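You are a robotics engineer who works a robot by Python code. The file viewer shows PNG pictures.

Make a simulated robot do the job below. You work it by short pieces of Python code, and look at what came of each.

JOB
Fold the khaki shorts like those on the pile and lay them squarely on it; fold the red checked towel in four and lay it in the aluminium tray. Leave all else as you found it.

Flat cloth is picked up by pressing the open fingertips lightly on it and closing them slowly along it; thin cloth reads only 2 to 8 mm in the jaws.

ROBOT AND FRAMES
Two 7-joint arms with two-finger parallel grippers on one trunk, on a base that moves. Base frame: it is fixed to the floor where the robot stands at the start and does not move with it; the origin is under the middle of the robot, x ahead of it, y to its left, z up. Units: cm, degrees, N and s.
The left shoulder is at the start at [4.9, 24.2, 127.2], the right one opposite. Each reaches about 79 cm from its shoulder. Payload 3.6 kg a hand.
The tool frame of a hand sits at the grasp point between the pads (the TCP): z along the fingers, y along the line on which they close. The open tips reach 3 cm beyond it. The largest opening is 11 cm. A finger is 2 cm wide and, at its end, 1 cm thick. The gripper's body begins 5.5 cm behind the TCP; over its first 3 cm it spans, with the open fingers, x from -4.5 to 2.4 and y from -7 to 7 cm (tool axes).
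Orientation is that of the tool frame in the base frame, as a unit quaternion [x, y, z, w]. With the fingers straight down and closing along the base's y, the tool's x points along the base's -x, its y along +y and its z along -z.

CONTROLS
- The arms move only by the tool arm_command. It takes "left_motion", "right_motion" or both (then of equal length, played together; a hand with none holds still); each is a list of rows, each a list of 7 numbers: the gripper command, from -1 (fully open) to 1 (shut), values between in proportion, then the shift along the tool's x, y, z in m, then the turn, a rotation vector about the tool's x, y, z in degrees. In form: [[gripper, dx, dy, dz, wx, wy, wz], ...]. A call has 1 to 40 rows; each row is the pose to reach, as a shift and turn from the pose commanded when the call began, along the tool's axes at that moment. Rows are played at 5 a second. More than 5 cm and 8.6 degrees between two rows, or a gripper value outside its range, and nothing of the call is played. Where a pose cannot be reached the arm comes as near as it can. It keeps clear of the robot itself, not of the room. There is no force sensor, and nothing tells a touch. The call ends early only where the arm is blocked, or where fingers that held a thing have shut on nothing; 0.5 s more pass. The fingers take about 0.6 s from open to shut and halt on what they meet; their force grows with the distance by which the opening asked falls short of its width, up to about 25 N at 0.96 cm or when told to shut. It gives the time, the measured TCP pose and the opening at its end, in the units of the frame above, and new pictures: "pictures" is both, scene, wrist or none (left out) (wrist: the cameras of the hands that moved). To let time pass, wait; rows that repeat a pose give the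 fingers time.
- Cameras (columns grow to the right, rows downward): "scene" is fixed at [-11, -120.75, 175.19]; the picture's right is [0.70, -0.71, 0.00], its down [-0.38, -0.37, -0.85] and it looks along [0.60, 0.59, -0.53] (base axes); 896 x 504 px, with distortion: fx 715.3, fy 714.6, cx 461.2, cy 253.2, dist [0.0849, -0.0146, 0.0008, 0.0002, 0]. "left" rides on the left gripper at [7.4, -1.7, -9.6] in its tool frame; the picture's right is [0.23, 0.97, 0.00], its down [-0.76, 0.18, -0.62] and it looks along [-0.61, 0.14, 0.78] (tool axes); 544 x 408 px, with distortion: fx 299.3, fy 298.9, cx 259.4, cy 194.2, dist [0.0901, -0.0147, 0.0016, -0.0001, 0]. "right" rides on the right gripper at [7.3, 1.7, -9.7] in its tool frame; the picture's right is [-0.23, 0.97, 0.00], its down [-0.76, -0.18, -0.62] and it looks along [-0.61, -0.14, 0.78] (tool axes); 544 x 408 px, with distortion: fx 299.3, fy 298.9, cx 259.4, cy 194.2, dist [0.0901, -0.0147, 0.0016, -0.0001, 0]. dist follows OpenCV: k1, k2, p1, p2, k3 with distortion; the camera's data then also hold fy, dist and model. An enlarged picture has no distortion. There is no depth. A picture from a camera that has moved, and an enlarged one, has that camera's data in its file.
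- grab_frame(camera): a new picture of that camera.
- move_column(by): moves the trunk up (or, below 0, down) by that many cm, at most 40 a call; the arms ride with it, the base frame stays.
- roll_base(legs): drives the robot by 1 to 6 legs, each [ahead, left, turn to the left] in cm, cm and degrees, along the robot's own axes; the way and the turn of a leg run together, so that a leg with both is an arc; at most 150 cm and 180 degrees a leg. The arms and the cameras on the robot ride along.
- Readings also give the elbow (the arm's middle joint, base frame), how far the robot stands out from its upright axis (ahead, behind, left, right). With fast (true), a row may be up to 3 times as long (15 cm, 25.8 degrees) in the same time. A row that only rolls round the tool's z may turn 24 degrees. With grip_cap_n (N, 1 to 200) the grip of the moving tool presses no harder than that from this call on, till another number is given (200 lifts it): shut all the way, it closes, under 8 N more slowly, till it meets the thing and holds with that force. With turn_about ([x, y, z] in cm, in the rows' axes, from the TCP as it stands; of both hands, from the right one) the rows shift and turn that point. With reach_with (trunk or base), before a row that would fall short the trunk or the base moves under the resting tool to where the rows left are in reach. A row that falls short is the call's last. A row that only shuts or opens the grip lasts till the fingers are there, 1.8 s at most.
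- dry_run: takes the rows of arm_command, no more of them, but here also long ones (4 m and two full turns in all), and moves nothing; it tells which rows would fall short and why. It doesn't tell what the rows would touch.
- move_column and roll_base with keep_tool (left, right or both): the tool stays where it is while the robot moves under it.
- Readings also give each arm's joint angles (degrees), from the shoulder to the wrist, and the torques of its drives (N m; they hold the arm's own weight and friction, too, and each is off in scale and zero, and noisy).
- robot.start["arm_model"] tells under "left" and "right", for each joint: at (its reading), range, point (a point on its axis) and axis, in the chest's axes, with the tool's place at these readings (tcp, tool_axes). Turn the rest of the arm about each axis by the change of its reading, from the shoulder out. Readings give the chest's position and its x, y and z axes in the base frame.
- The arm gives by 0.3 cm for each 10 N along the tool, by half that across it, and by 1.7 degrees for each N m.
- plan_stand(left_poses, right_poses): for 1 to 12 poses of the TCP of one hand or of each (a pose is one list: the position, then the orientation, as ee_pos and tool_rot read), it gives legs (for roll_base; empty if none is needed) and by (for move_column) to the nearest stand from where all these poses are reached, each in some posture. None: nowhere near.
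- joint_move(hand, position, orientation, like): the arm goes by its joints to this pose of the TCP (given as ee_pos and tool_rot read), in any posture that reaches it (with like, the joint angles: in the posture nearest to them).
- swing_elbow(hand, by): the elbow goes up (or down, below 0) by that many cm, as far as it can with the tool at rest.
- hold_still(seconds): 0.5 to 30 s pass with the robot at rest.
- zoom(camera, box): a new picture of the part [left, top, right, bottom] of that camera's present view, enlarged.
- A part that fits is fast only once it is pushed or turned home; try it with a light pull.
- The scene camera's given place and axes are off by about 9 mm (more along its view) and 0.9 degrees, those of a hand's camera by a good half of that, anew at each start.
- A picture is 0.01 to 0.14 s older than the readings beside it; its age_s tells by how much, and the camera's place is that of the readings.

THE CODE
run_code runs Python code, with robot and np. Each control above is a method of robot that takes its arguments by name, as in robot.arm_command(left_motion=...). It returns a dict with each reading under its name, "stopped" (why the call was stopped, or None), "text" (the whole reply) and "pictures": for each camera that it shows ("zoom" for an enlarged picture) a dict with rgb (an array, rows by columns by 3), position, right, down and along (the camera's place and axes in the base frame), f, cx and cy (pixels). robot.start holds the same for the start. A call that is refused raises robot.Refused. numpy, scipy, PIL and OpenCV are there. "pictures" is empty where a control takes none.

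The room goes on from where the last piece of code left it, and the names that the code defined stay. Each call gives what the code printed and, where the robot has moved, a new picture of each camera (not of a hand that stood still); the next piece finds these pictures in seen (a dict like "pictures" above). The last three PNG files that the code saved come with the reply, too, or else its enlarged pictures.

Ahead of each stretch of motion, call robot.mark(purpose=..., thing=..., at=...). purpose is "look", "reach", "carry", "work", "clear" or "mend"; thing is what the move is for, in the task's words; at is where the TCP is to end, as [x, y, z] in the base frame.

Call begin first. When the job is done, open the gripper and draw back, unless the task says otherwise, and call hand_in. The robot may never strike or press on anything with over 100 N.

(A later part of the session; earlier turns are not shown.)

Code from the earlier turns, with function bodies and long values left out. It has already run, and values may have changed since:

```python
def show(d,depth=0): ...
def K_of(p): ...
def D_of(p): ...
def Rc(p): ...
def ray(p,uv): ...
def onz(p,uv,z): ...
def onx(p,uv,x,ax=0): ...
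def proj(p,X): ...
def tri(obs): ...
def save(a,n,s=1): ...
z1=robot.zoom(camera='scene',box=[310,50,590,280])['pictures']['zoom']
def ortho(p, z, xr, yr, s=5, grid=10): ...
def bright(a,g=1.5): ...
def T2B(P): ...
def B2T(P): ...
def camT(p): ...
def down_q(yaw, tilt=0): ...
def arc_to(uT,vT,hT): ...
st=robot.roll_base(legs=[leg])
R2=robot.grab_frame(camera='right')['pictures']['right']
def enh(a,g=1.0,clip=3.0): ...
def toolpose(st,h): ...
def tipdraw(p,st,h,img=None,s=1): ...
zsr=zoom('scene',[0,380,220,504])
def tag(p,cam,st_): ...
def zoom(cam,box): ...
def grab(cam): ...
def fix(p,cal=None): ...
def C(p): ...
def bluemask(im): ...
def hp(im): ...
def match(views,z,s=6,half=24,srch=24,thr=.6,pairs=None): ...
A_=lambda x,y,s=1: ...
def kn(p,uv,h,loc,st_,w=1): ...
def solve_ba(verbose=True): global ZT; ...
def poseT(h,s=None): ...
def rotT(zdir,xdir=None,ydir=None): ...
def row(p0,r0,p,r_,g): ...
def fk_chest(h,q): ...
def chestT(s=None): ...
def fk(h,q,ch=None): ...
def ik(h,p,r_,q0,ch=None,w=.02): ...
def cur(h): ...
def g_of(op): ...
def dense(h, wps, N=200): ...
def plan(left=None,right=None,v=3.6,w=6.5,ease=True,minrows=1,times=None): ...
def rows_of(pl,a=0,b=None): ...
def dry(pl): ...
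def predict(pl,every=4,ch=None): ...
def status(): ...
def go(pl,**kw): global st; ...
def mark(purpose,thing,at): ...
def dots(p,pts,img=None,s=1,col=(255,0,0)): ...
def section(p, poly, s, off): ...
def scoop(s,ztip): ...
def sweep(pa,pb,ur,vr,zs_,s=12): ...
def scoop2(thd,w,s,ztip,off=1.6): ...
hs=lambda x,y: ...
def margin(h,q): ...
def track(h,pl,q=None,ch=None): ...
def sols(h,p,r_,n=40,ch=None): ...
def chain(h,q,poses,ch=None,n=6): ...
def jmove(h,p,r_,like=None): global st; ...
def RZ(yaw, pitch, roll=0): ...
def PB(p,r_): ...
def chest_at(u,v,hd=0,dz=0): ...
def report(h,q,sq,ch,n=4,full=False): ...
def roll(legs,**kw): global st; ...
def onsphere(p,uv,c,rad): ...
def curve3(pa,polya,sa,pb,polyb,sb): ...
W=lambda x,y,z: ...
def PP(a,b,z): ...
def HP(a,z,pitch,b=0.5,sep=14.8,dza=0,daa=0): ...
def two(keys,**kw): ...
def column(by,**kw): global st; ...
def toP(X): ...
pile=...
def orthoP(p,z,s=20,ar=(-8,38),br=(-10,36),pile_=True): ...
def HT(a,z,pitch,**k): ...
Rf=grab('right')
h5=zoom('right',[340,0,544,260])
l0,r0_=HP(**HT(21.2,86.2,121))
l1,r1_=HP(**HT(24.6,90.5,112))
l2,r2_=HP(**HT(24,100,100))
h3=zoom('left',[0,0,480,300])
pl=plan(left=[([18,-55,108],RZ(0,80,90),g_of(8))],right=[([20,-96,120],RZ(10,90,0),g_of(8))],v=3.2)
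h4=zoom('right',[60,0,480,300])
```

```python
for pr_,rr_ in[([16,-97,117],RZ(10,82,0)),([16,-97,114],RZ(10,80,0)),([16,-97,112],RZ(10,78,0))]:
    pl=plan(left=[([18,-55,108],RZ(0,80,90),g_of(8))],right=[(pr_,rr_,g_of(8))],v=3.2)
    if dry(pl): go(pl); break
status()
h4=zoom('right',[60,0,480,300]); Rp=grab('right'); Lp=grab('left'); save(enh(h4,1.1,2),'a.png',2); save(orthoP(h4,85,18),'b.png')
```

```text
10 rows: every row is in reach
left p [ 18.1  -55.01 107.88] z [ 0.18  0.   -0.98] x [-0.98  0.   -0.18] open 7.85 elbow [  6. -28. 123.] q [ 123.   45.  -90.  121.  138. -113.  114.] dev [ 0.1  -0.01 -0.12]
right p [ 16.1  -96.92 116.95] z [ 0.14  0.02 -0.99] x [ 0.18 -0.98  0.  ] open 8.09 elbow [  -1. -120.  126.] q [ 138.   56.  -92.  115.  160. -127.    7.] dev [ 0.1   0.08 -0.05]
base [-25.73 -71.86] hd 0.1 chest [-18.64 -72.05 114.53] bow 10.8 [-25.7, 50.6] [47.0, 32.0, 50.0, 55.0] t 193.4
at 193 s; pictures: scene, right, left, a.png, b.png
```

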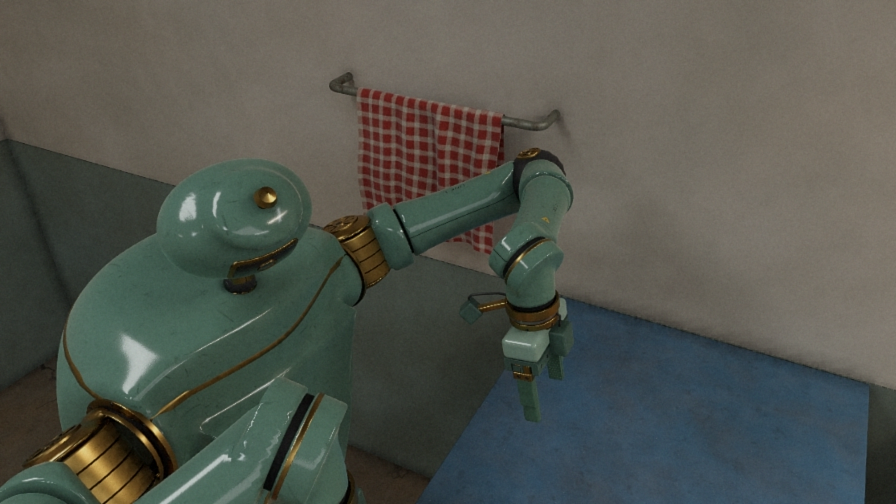

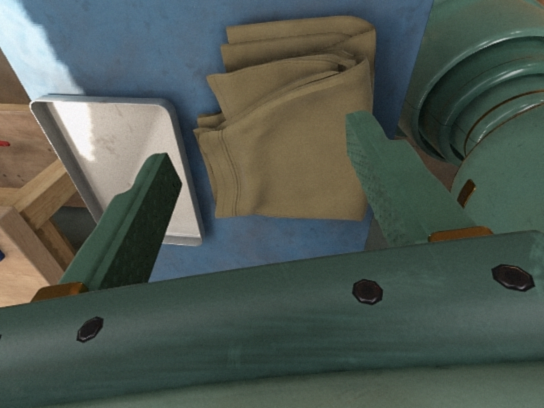

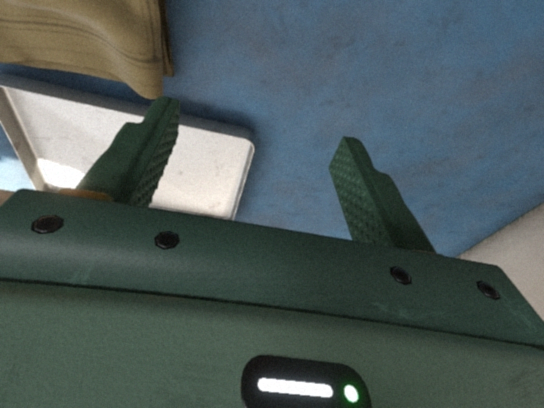

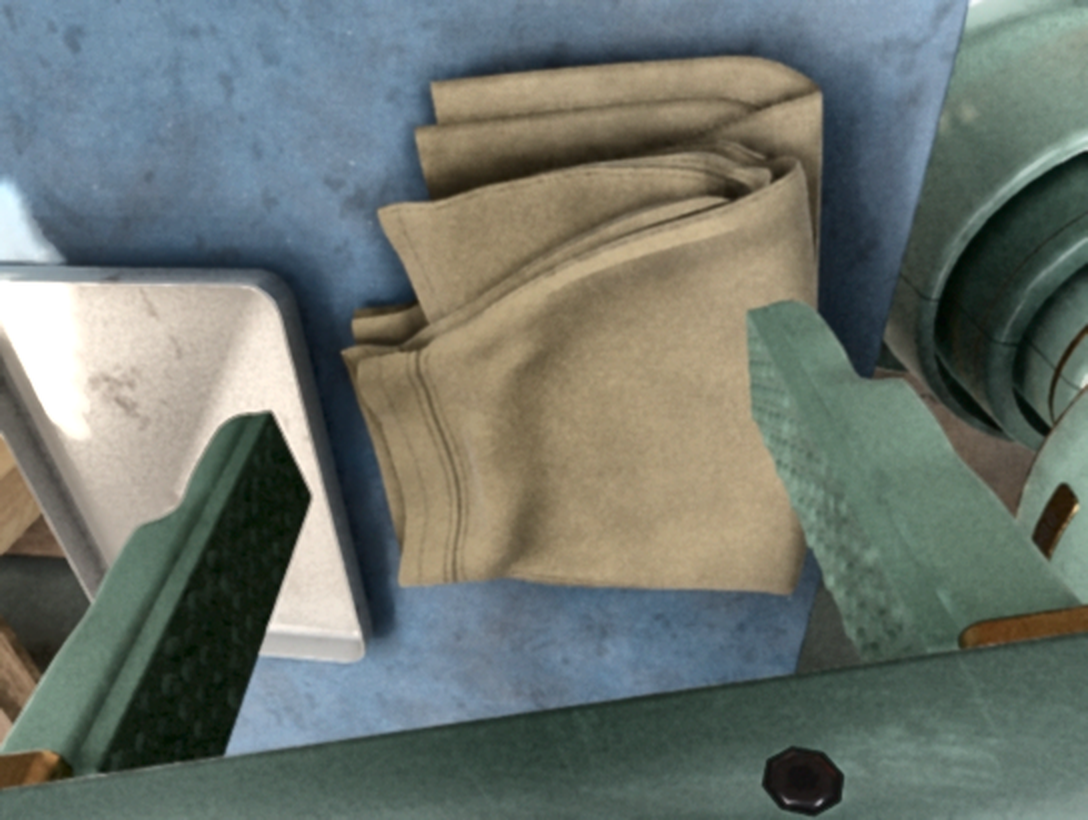

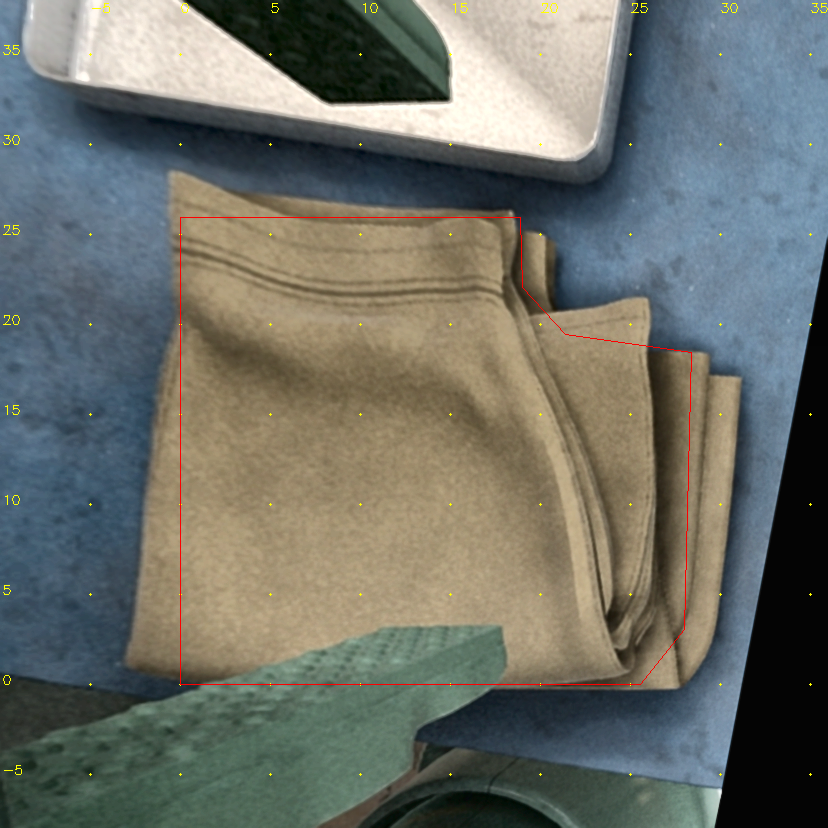

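```python
h5=zoom('right',[195,35,385,150]); save(enh(h5,1.2,3),'a.png',2.2)
h6=zoom('left',[0,0,200,130]); save(enh(h6,1.2,3),'b.png',1.8)
for n,a_,b_ in[('waist left',(402,587),(150,98)),]:
    X,e=tri([(C(h4),A_(*a_,2)),(C(Lp),b_)]); print(n,toP(X),e)
save(bright(z1['rgb'],1.6)[60:480,440:700],'c.png',3)
```

```text
waist left [[27.23  1.2  87.05]] [0.01094762573105322, 0.01094762573103215]
at 193 s; pictures: a.png, b.png, c.png
```

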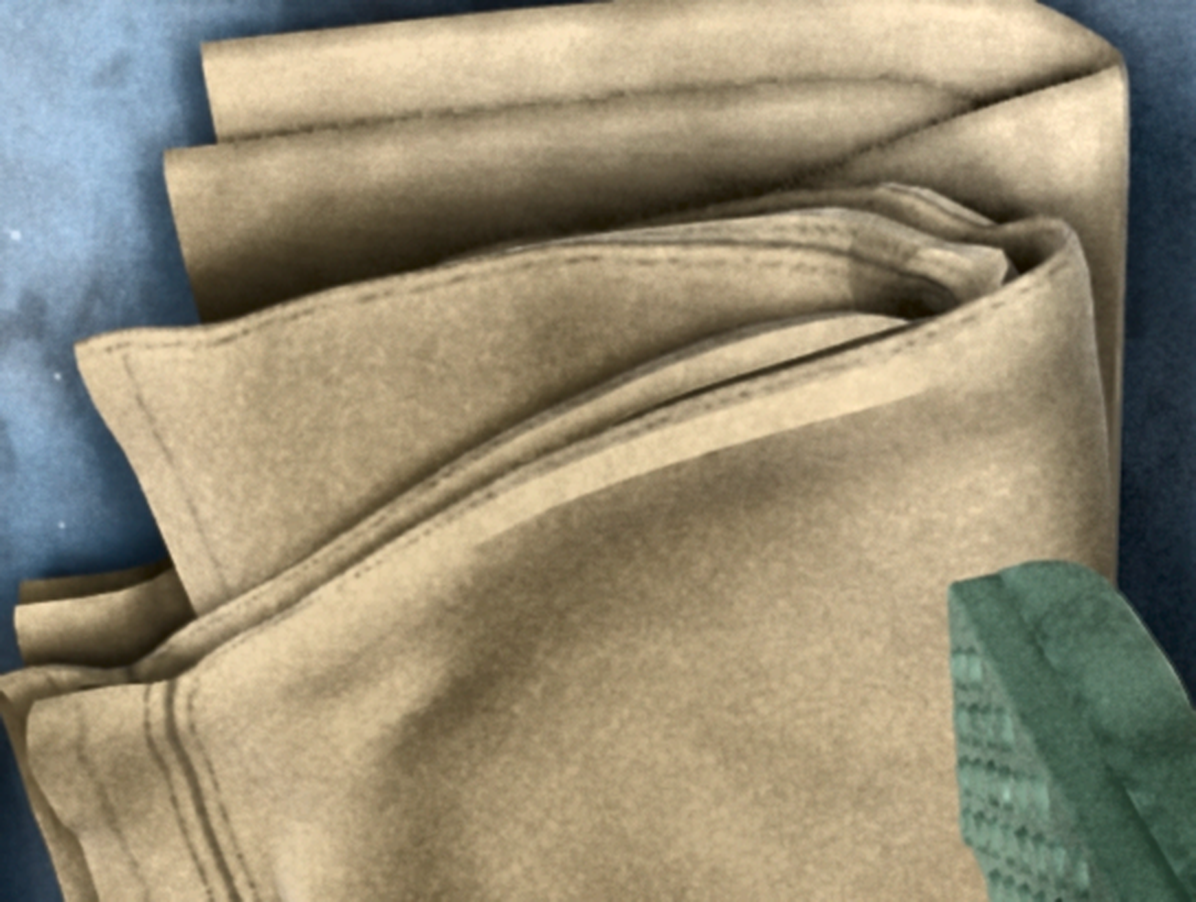

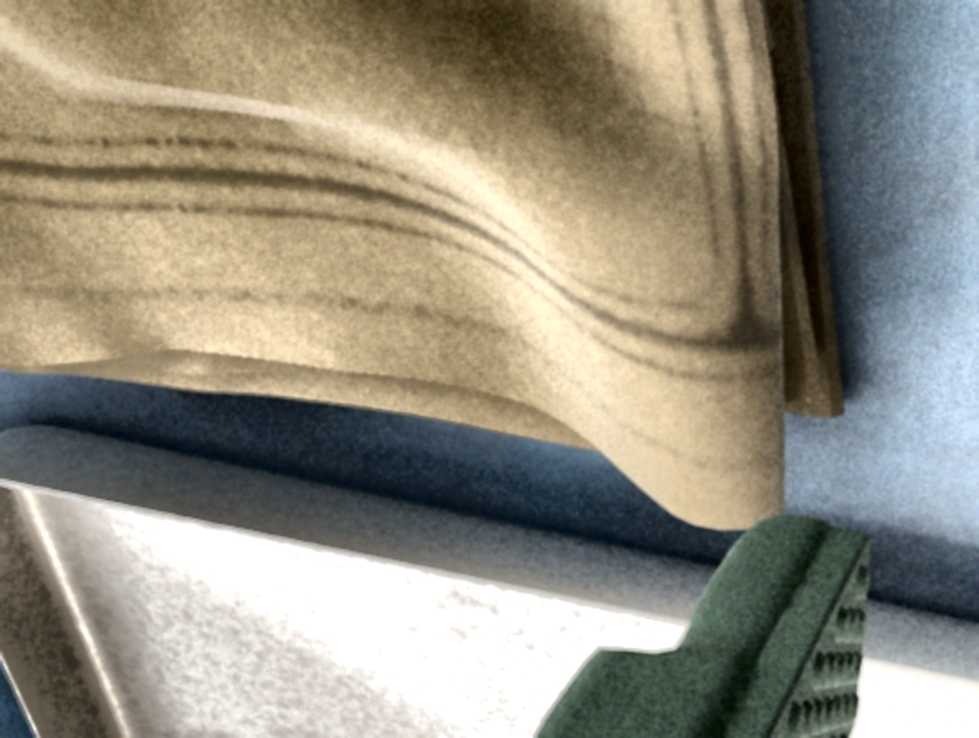

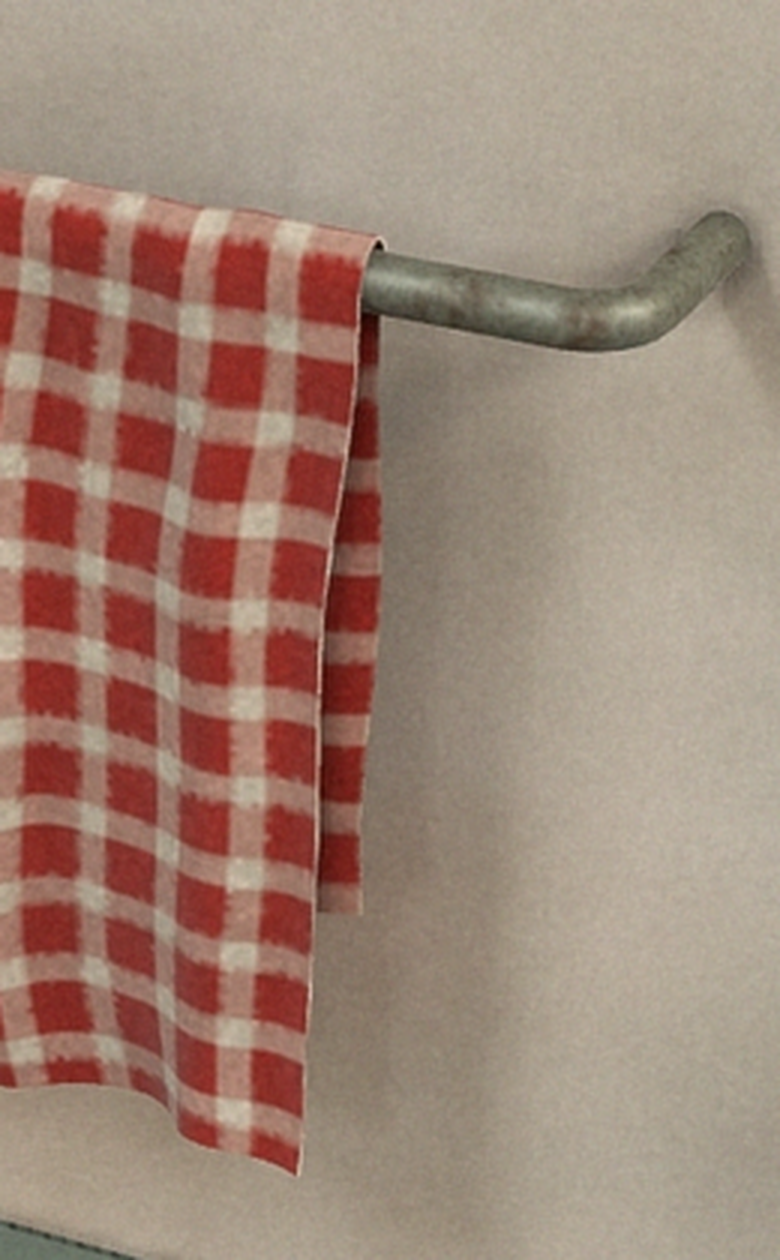

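```python
rlk=rotT([0.05,.28,-1],[-.05,-1,0])
mark('look','khaki shorts, lower leg',[25,-105,87.5])
pl=plan(right=[([24,-104,99],rotT([0.08,.18,-1],[0,-1,0]),-1),([25,-105,87.5],rlk,-1)],v=3.4)
if dry(pl): go(pl)
status()
h5=zoom('right',[140,40,400,235]); h6=zoom('right',[330,30,544,200]); save(enh(h5,1.25,3),'a.png',2.2); save(enh(h6,1.25,3),'b.png',2)
```

```text
12 rows: every row is in reach
left p [ 18.1  -55.03 107.88] z [ 0.18  0.   -0.98] x [-0.98  0.   -0.18] open 7.85 elbow [  6. -28. 123.] q [ 123.   45.  -90.  121.  138. -113.  114.] dev [ 0.1  -0.03 -0.12]
right p [  25.2  -104.97   87.52] z [ 0.05  0.26 -0.96] x [-0.03 -0.96 -0.27] open 10.82 elbow [  -1. -123.  111.] q [ 87.  65. -88.  98. 119. -84. -33.] dev [0.2  0.03 0.02]
base [-25.73 -71.86] hd 0.1 chest [-18.63 -72.05 114.54] bow 10.8 [-25.7, 50.6] [58.0, 32.0, 50.0, 58.0] t 196.1
at 196 s; pictures: scene, right, a.png, b.png
```

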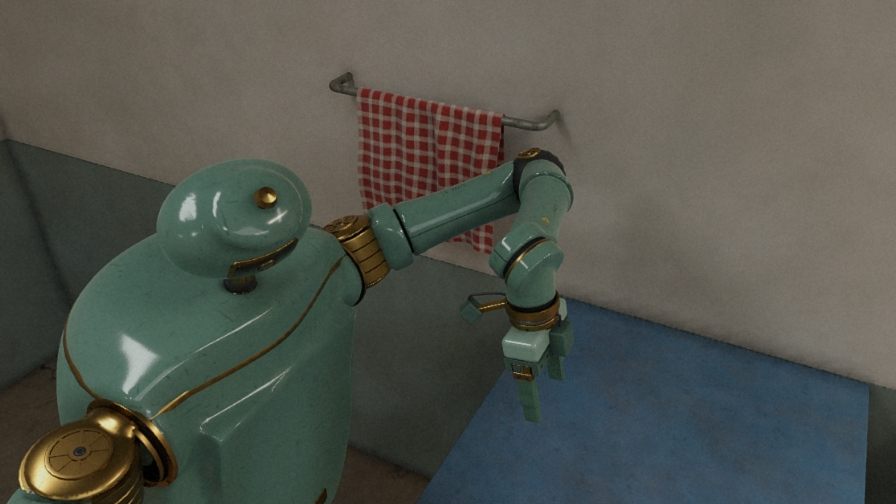

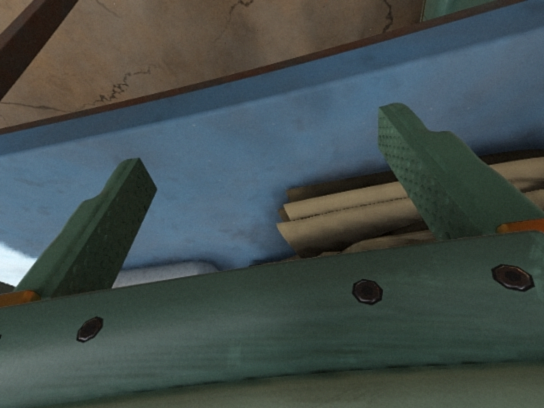

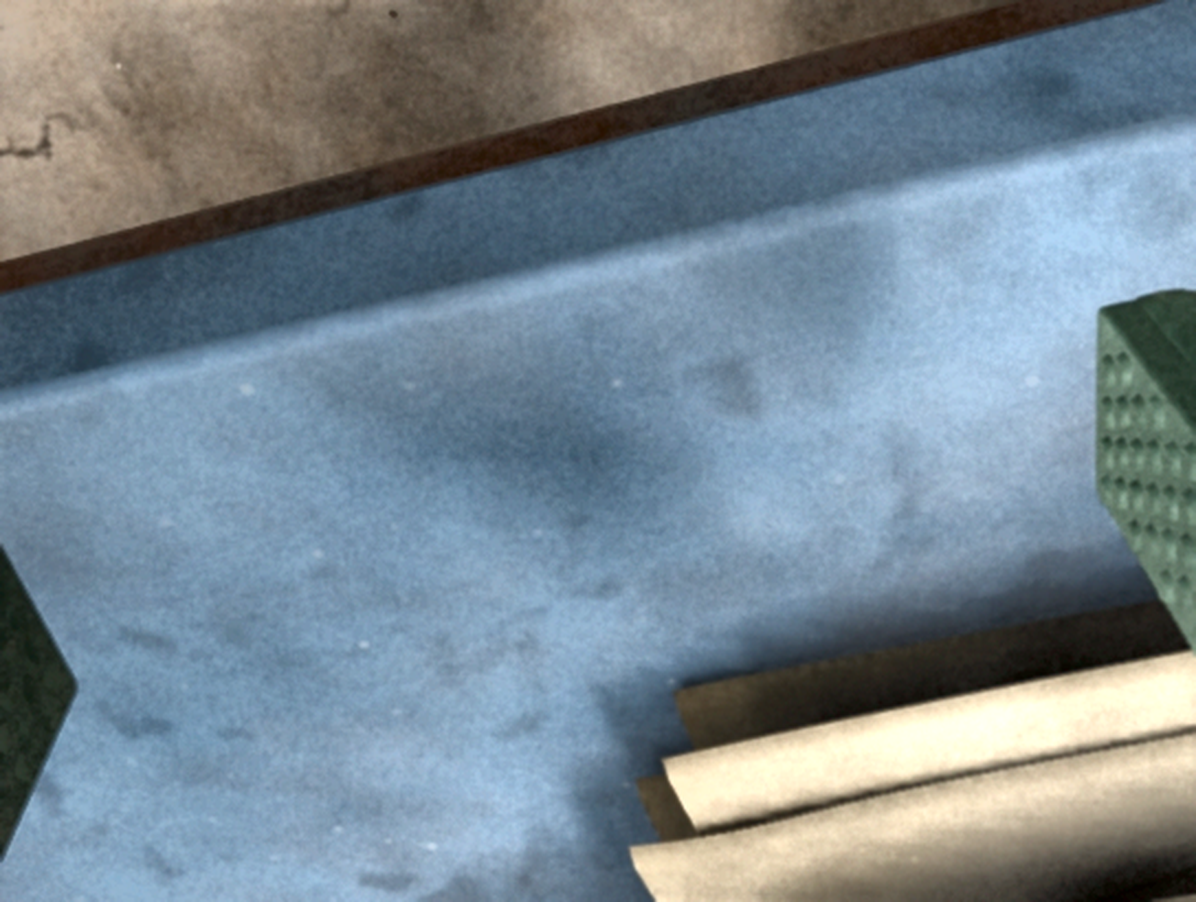

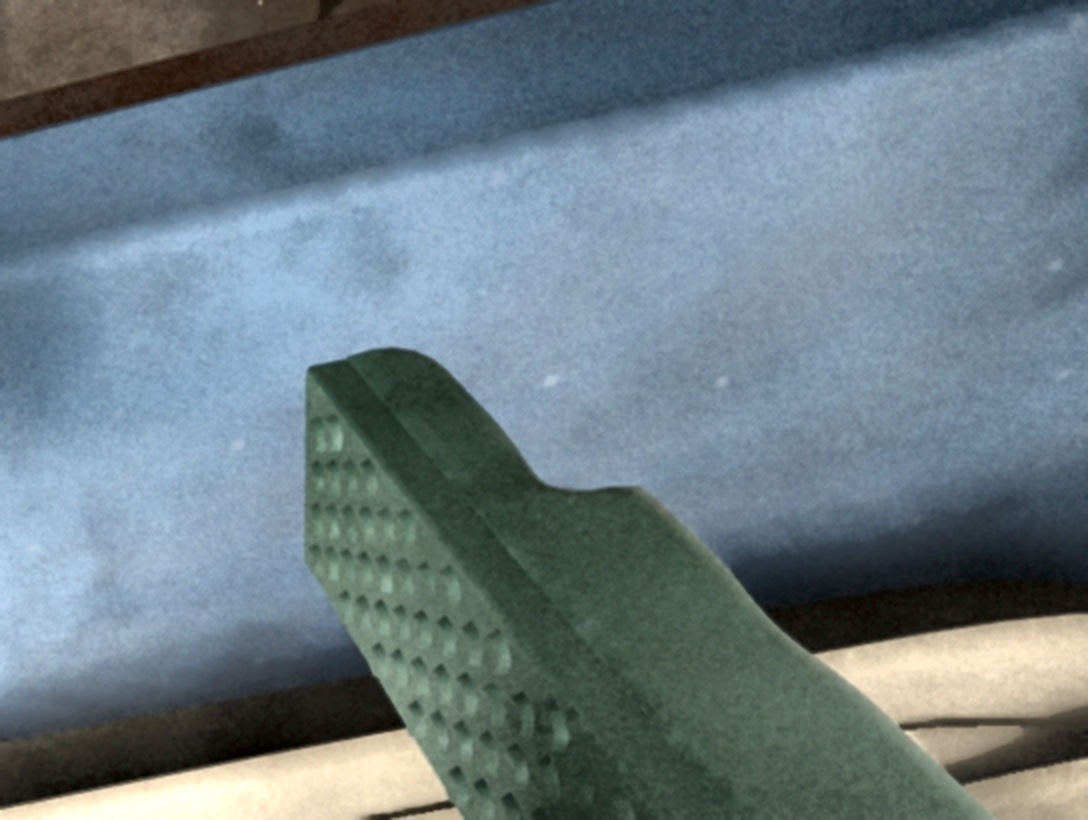

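```python
rlk=rotT([0.0,.75,-1],[0,-1,0])
pl=plan(right=[([23,-103.5,90],rlk,-1)],v=3.4)
if dry(pl): go(pl)
status()
h5=zoom('right',[150,60,390,240]); save(enh(h5,1.25,3),'a.png',2.2)
```

```text
6 rows: every row is in reach
left p [ 18.1  -55.03 107.88] z [ 0.18  0.   -0.98] x [-0.98  0.   -0.18] open 7.85 elbow [  6. -28. 123.] q [ 123.   45.  -90.  121.  139. -113.  114.] dev [ 0.1  -0.03 -0.12]
right p [  23.23 -103.55   90.03] z [-0.   0.6 -0.8] x [ 0.  -0.8 -0.6] open 10.82 elbow [  -4. -124.  110.] q [ 84.  70. -84.  95. 142. -80. -52.] dev [ 0.23 -0.05  0.03]
base [-25.73 -71.86] hd 0.1 chest [-18.57 -72.08 114.35] bow 10.9 [-25.7, 50.6] [56.0, 32.0, 50.0, 59.0] t 197.6
at 198 s; pictures: scene, right, a.png
```

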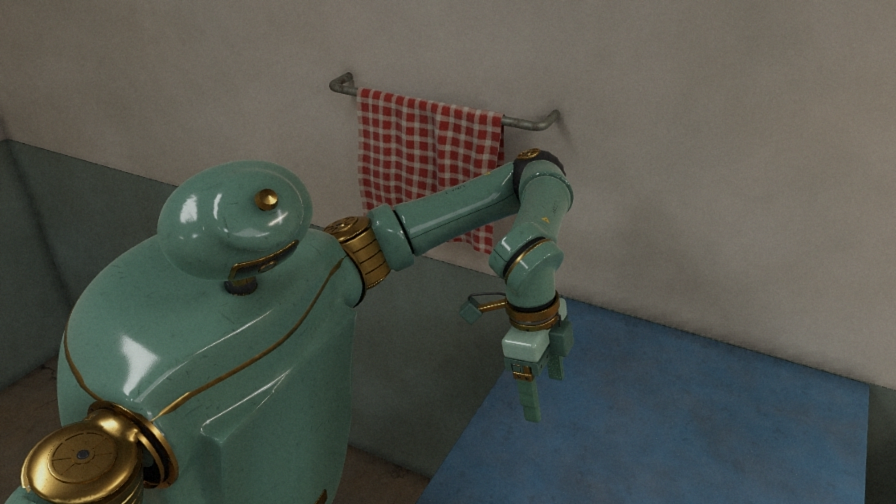

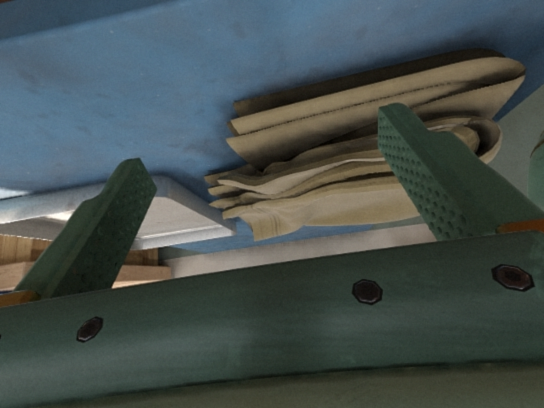

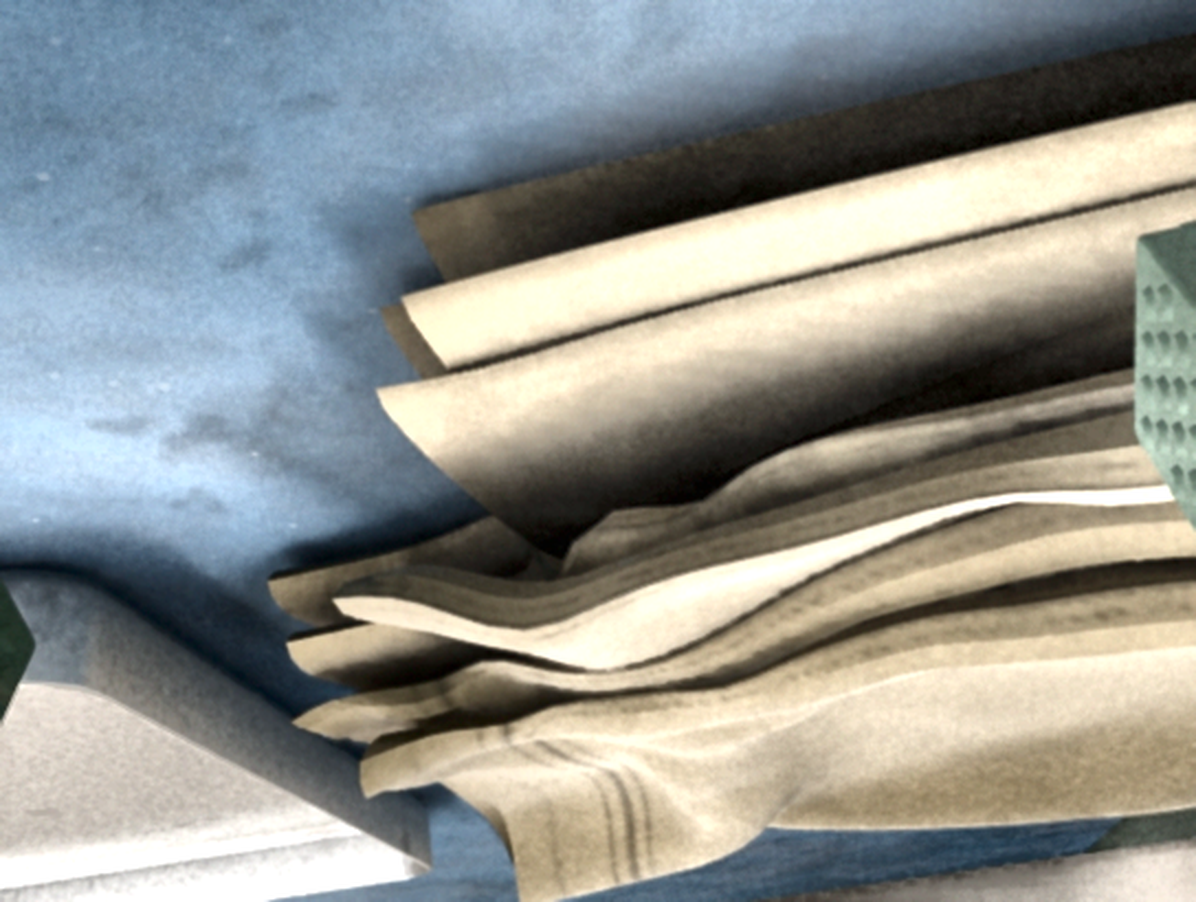

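```python
h7=zoom('right',[215,135,335,215]); h8=zoom('right',[400,90,520,200])
up=lambda p:np.ascontiguousarray(enh(p,1.3,3)[::-1,::-1])
save(up(h7),'a.png',2.2); save(up(h8),'b.png',1.8)
for uv in[(565,570),(612,510),(700,502),(760,460),(900,420),(1130,372)]: print(uv,toP(onz(C(h5),[A_(*uv,2.2)],83.3))[0])
X,e=tri([(C(h5),A_(335,603,2.2)),(C(h4),A_(378,209,2))]); print('top hem corner',toP(X),e)
```

```text
(565, 570) [18.76 21.25 83.3 ]
(612, 510) [17.   23.75 83.3 ]
(700, 502) [15.51 23.1  83.3 ]
(760, 460) [14.14 24.35 83.3 ]
(900, 420) [11.73 24.56 83.3 ]
(1130, 372) [ 8.09 24.16 83.3 ]
top hem corner [[21.59 25.87 84.58]] [0.029670396443060094, 0.029670396443068948]
at 198 s; pictures: a.png, b.png
```

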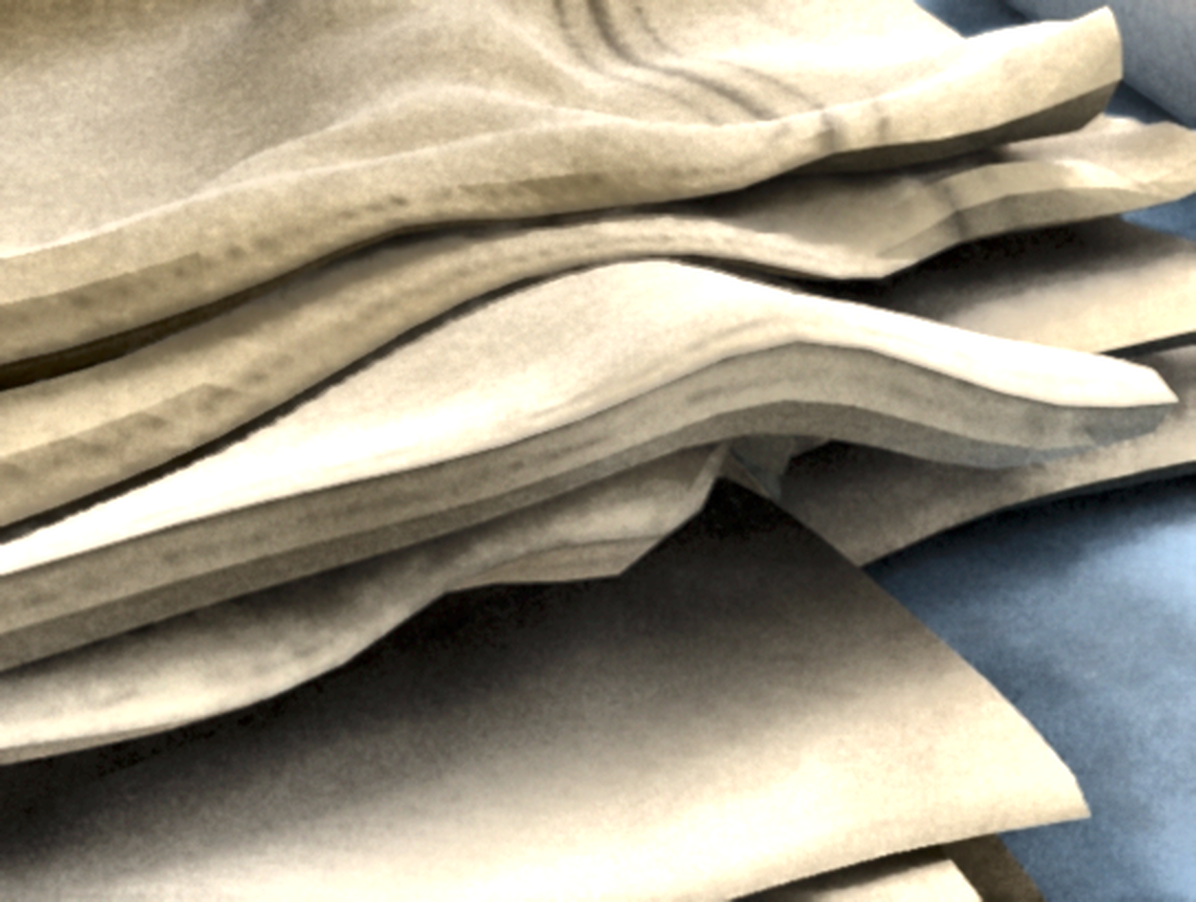

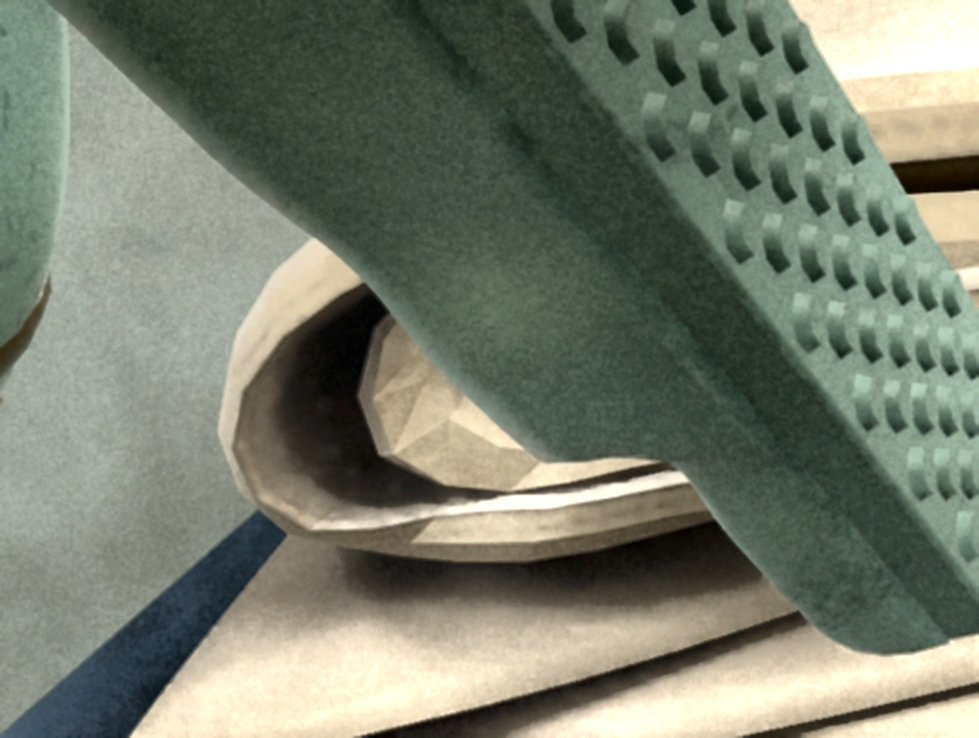

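```python
z1c=lambda x,y:((x+.5)/3-.5+440,(y+.5)/3-.5+60)
for v in(-7,-8,-9): print(v,onx(C(z1),[z1c(357,365),z1c(400,283),z1c(560,315),z1c(300,1175),z1c(360,912)],v,1).round(1).tolist())
print('mount',onx(C(z1),[z1c(722,238)],0,1))
rpre=RZ(62,-12,-90)
pl=plan(right=[([26,-103,102],RZ(45,35,-10),g_of(7)),([25,-101,112],RZ(55,8,-55),g_of(4)),([24,-99,118.5],rpre,g_of(3))])
dry(pl); predict(pl)
Q,E=track('right',pl); ch=chest_at(-30,-70,90)
G=np.array([-11.2,-8.3,121.3]); rG=RZ(152,-12,-90); zG=rG.as_matrix()[:,2]
report('right',Q[-1],[fk('right',Q[-1],ch)[:2],(G-8*zG,rG),(G,rG),([-9,-18,127],RZ(140,5,-60)),([-5,-32,136],RZ(120,25,0))],ch,full=True);
```

```text
-7 [[-10.6, -7.0, 119.3], [-9.3, -7.0, 122.0], [-4.4, -7.0, 122.0], [-11.9, -7.0, 90.8], [-10.0, -7.0, 101.1]]
-8 [[-10.1, -8.0, 119.7], [-8.9, -8.0, 122.5], [-4.0, -8.0, 122.4], [-11.5, -8.0, 91.5], [-9.6, -8.0, 101.8]]
-9 [[-9.7, -9.0, 120.2], [-8.4, -9.0, 122.9], [-3.6, -9.0, 122.9], [-11.0, -9.0, 92.3], [-9.2, -9.0, 102.4]]
mount [[ -2.21   0.   122.07]]
29 rows: every row is in reach
right 0 [ 84.  70. -84.  96. 141. -78. -54.] elbow [  -4. -125.  110.] err 0.0 0.0
right 4 [ 85.  75. -79. 105. 129. -69. -68.] elbow [  -6. -126.  111.] err 0.0 0.0
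right 8 [ 84.  80. -75. 112. 120. -57. -86.] elbow [  -8. -126.  112.] err 0.0 0.0
right 12 [  82.   85.  -72.  117.  117.  -42. -111.] elbow [ -11. -127.  113.] err 0.0 0.0
right 16 [  80.   88.  -70.  118.  133.  -31. -152.] elbow [ -13. -127.  114.] err 0.0 0.0
right 20 [  24.   73.   -0.  116.  137.  -45. -172.] elbow [ -12. -126.  106.] err 0.0 0.0
right 24 [  33.   38.   17.  116.  126.  -77. -172.] elbow [  -5. -116.   93.] err 0.0 0.0
right 28 [  48.   10.   31.  115.  129. -111. -172.] elbow [   4. -103.   91.] err 0.0 0.0
[  48.   10.   31.  115.  129. -111. -172.] E 1.1 mg 0 elb v -42..-32 z 91 end [ 110.   53.  -19.  122.  142. -130.   -3.] maxstep 28
    [  48.   10.   31.  115.  129. -111. -172.] [  1. -41.  91.]
    [  67.   -6.   41.   97.  120. -133. -172.] [ -7. -34.  98.]
    [  82.  -23.   55.   93.  107. -150. -172.] [-16. -32. 106.]
    [  73.   -1.   22.  118.  115. -144. -105.] [ -5. -32. 102.]
    [ 110.   53.  -19.  122.  142. -130.   -3.] [ 19. -42. 120.]
at 198 s; pictures: scene
```

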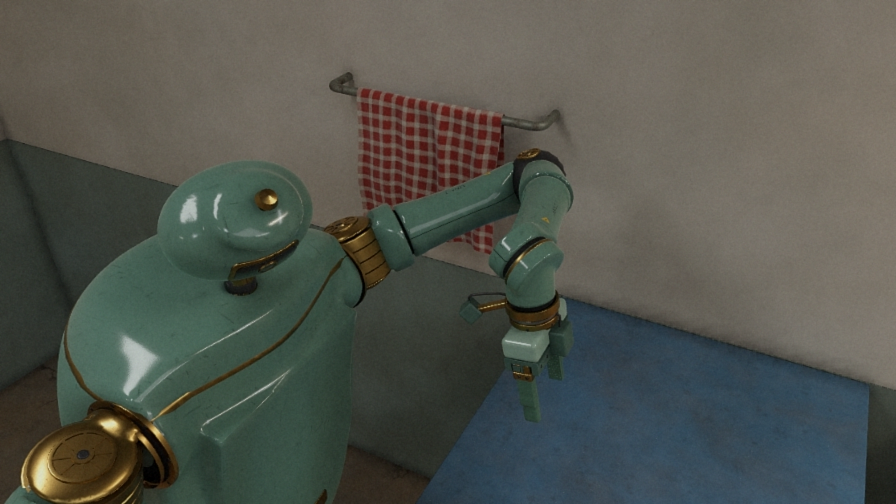

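```python
p_,r_=poseT('right',{'right_ee_pos':R2['tp'],'right_tool_rot':R2['tr'].as_quat()})
def ontool(p,uv,ax,val,pose):
    p_,r_=pose; c=C(p); o=r_.inv().apply(c['position']-p_); d=r_.inv().apply(ray(c,uv)); return o+d*((val-o[ax])/d[:,ax])[:,None]
print('box',ontool(zsr,[(470,215),(590,92),(640,232),(513,340)],0,-4.5,(p_,r_)))
print('rail part',ontool(zsr,[(200,390),(243,480),(715,75),(690,5)],0,-2.2,(p_,r_)))
G=np.array([-10.3,-8.2,119.6]); ch=chest_at(-30,-70,90)
for psi,pit in((32,-14),):
    rpre=RZ(90-psi,pit,90); rG=RZ(180-psi,pit,90); zG=rG.as_matrix()[:,2]
    pl=plan(right=[([26,-103,103],RZ(50,25,75),g_of(6)),([24,-99,116],rpre,g_of(3))])
    dry(pl); predict(pl)
    Q,E=track('right',pl)
    report('right',Q[-1],[fk('right',Q[-1],ch)[:2],(G-8*zG,rG),(G,rG),([-9,-18,125],RZ(135,0,60)),([-5,-32,134],RZ(115,25,0))],ch,full=True);
```

```text
box [[-4.5  -1.47 -9.26]
 [-4.5   1.31 -9.67]
 [-4.5   1.37 -6.04]
 [-4.5  -1.55 -6.16]]
rail part [[-2.2  -5.49 -7.86]
 [-2.2  -5.49 -5.54]
 [-2.2   5.39 -5.45]
 [-2.2   5.3  -7.4 ]]
16 rows: every row is in reach
right 0 [ 84.  71. -84.  96. 142. -78. -53.] elbow [  -4. -125.  111.] err 0.0 0.0
right 4 [ 83.  79. -79. 105. 142. -56. -55.] elbow [  -8. -126.  112.] err 0.0 0.0
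right 8 [ 82.  87. -76. 114. 150. -34. -63.] elbow [ -12. -127.  113.] err 0.0 0.0
right 12 [ 23.  75.  -6. 115. 164. -37. -66.] elbow [ -12. -126.  106.] err 0.0 0.0
right 15 [ 23.  66.  -1. 118. 164. -35. -64.] elbow [ -11. -125.  102.] err 0.0 0.0
[ 23.  66.  -1. 118. 164. -35. -64.] E 0.1 mg 0 elb v -56..-42 z 102 end [ 130.   70.  -49.  127.  132. -103.  -15.] maxstep 20
    [ 23.  66.  -1. 118. 164. -35. -64.] [ 23. -56. 102.]
    [ 51.  57. -22. 101. 156. -40. -56.] [ 20. -48. 102.]
    [ 65.  49. -36.  96. 145. -32. -51.] [ 17. -42. 103.]
    [ 87.  73. -52. 125.  90. -28.  -6.] [ 24. -50. 113.]
    [ 130.   70.  -49.  127.  132. -103.  -15.] [ 23. -51. 122.]
at 198 s; pictures: scene
```

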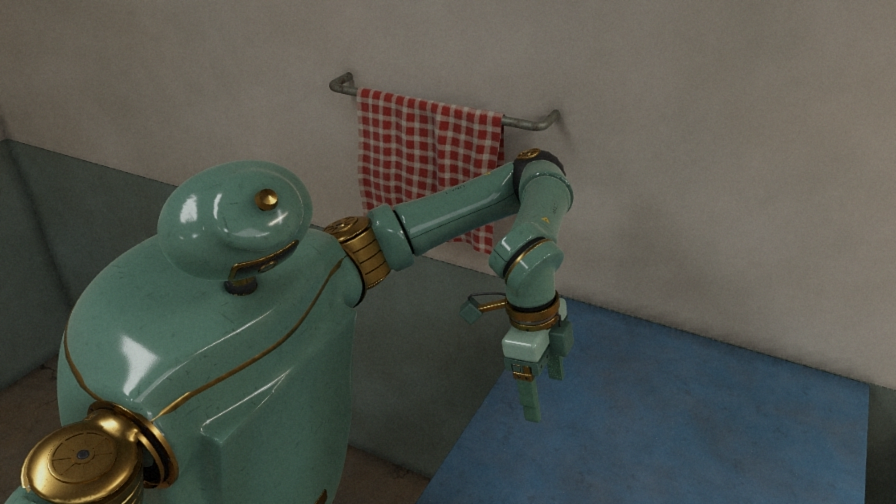

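```python
mark('reach','red checked towel, middle of its side edge',G)
pl=plan(right=[([26,-103,103],RZ(50,25,75),g_of(6)),([24,-99,116],RZ(57,-15,90),g_of(3))],left=[([19,-57,105],RZ(-5,72,90),g_of(9)),([20,-59,101],RZ(-10,62,90),-1)])
if dry(pl): go(pl)
status()
def leg_between(a_,b_):
    th=np.radians(b_[2]-a_[2]); h=np.radians(a_[2]); d=np.array([[np.cos(h),np.sin(h)],[-np.sin(h),np.cos(h)]])@(np.array(b_[:2])-np.array(a_[:2]))
    if abs(th)>1e-4: d=np.linalg.solve(np.array([[np.sin(th)/th,-(1-np.cos(th))/th],[(1-np.cos(th))/th,np.sin(th)/th]]),d)
    return [float(d[0]),float(d[1]),float(np.degrees(th))]
def baseT(): return list(B2T(st['robot x, y, heading'][:2]+[0])[:2])+[st['robot x, y, heading'][2]+73]
b=baseT(); e=B2T(st['left_elbow'])[:2]-b[:2]; print('left elbow radius',np.linalg.norm(e),np.degrees(np.arctan2(e[1],e[0])))
```

```text
16 rows: every row is in reach
left p [ 20.12 -58.97 100.91] z [ 0.46 -0.08 -0.88] x [-0.87  0.15 -0.47] open 10.99 elbow [  8. -29. 117.] q [ 107.   43.  -89.  132.  102. -104.  113.] dev [ 0.12  0.03 -0.09]
right p [ 24.14 -99.   116.04] z [0.52 0.81 0.26] x [ 0.14  0.22 -0.97] open 3.1 elbow [ -11. -124.  101.] q [ 22.  62.   1. 118. 159. -35. -60.] dev [ 0.14 -0.    0.04]
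base [-25.73 -71.86] hd 0.1 chest [-18.6  -72.05 114.44] bow 10.9 [-25.7, 50.6] [54.0, 32.0, 50.0, 59.0] t 201.7
left elbow radius 54.67179620242965 51.969260724873216
at 202 s; pictures: scene, right, left
```

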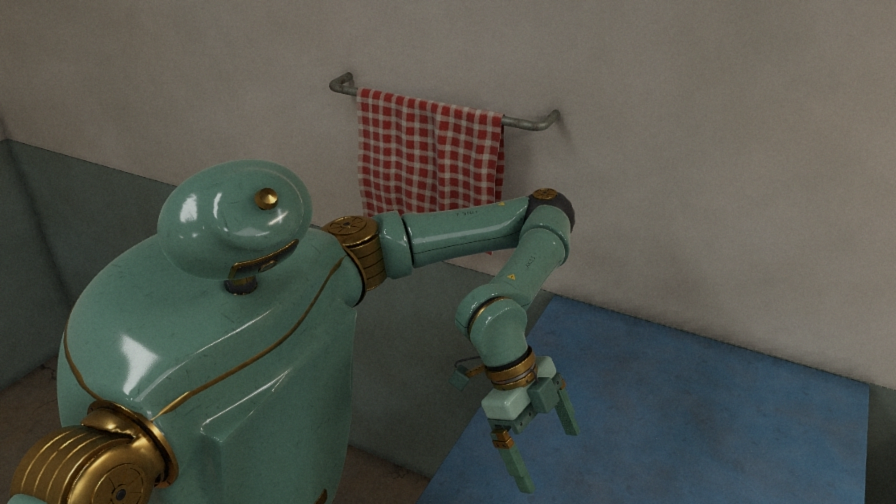

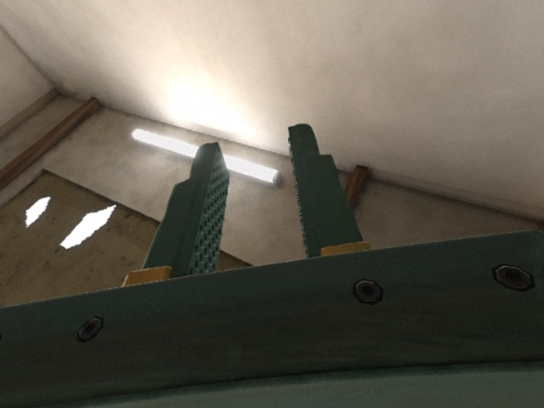

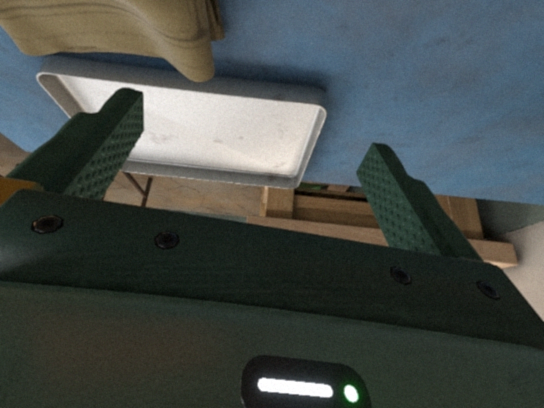

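```python
Lt=grab('left')
roll([leg_between(baseT(),(-29,-78,42)),leg_between((-29,-78,42),(-30,-71,90))]); status()
h4=zoom('right',[100,0,460,270]); h1=zoom('scene',[440,80,600,270]); h3=zoom('left',[0,0,544,240])
save(enh(h4,1.1,2),'a.png',2); save(enh(h1,1.2,2),'b.png',1.4)
```

```text
stopped None
left p [-41.67 -25.35 100.88] z [ 0.09  0.46 -0.88] x [-0.17 -0.87 -0.47] open 10.99 elbow [-72. -37. 117.] q [ 107.   43.  -89.  132.  102. -104.  113.] dev None
right p [ -1.58 -22.39 115.98] z [-0.8   0.54  0.26] x [-0.21  0.15 -0.97] open 3.1 elbow [ 22. -58. 101.] q [ 22.  62.   1. 118. 159. -35. -60.] dev None
base [-29.4  -71.37] hd 88.4 chest [-29.57 -64.39 114.43] bow 10.9 [-25.8, 50.6] [54.0, 30.0, 50.0, 59.0] t 206.4
at 206 s; pictures: scene, right, left, a.png, b.png
```

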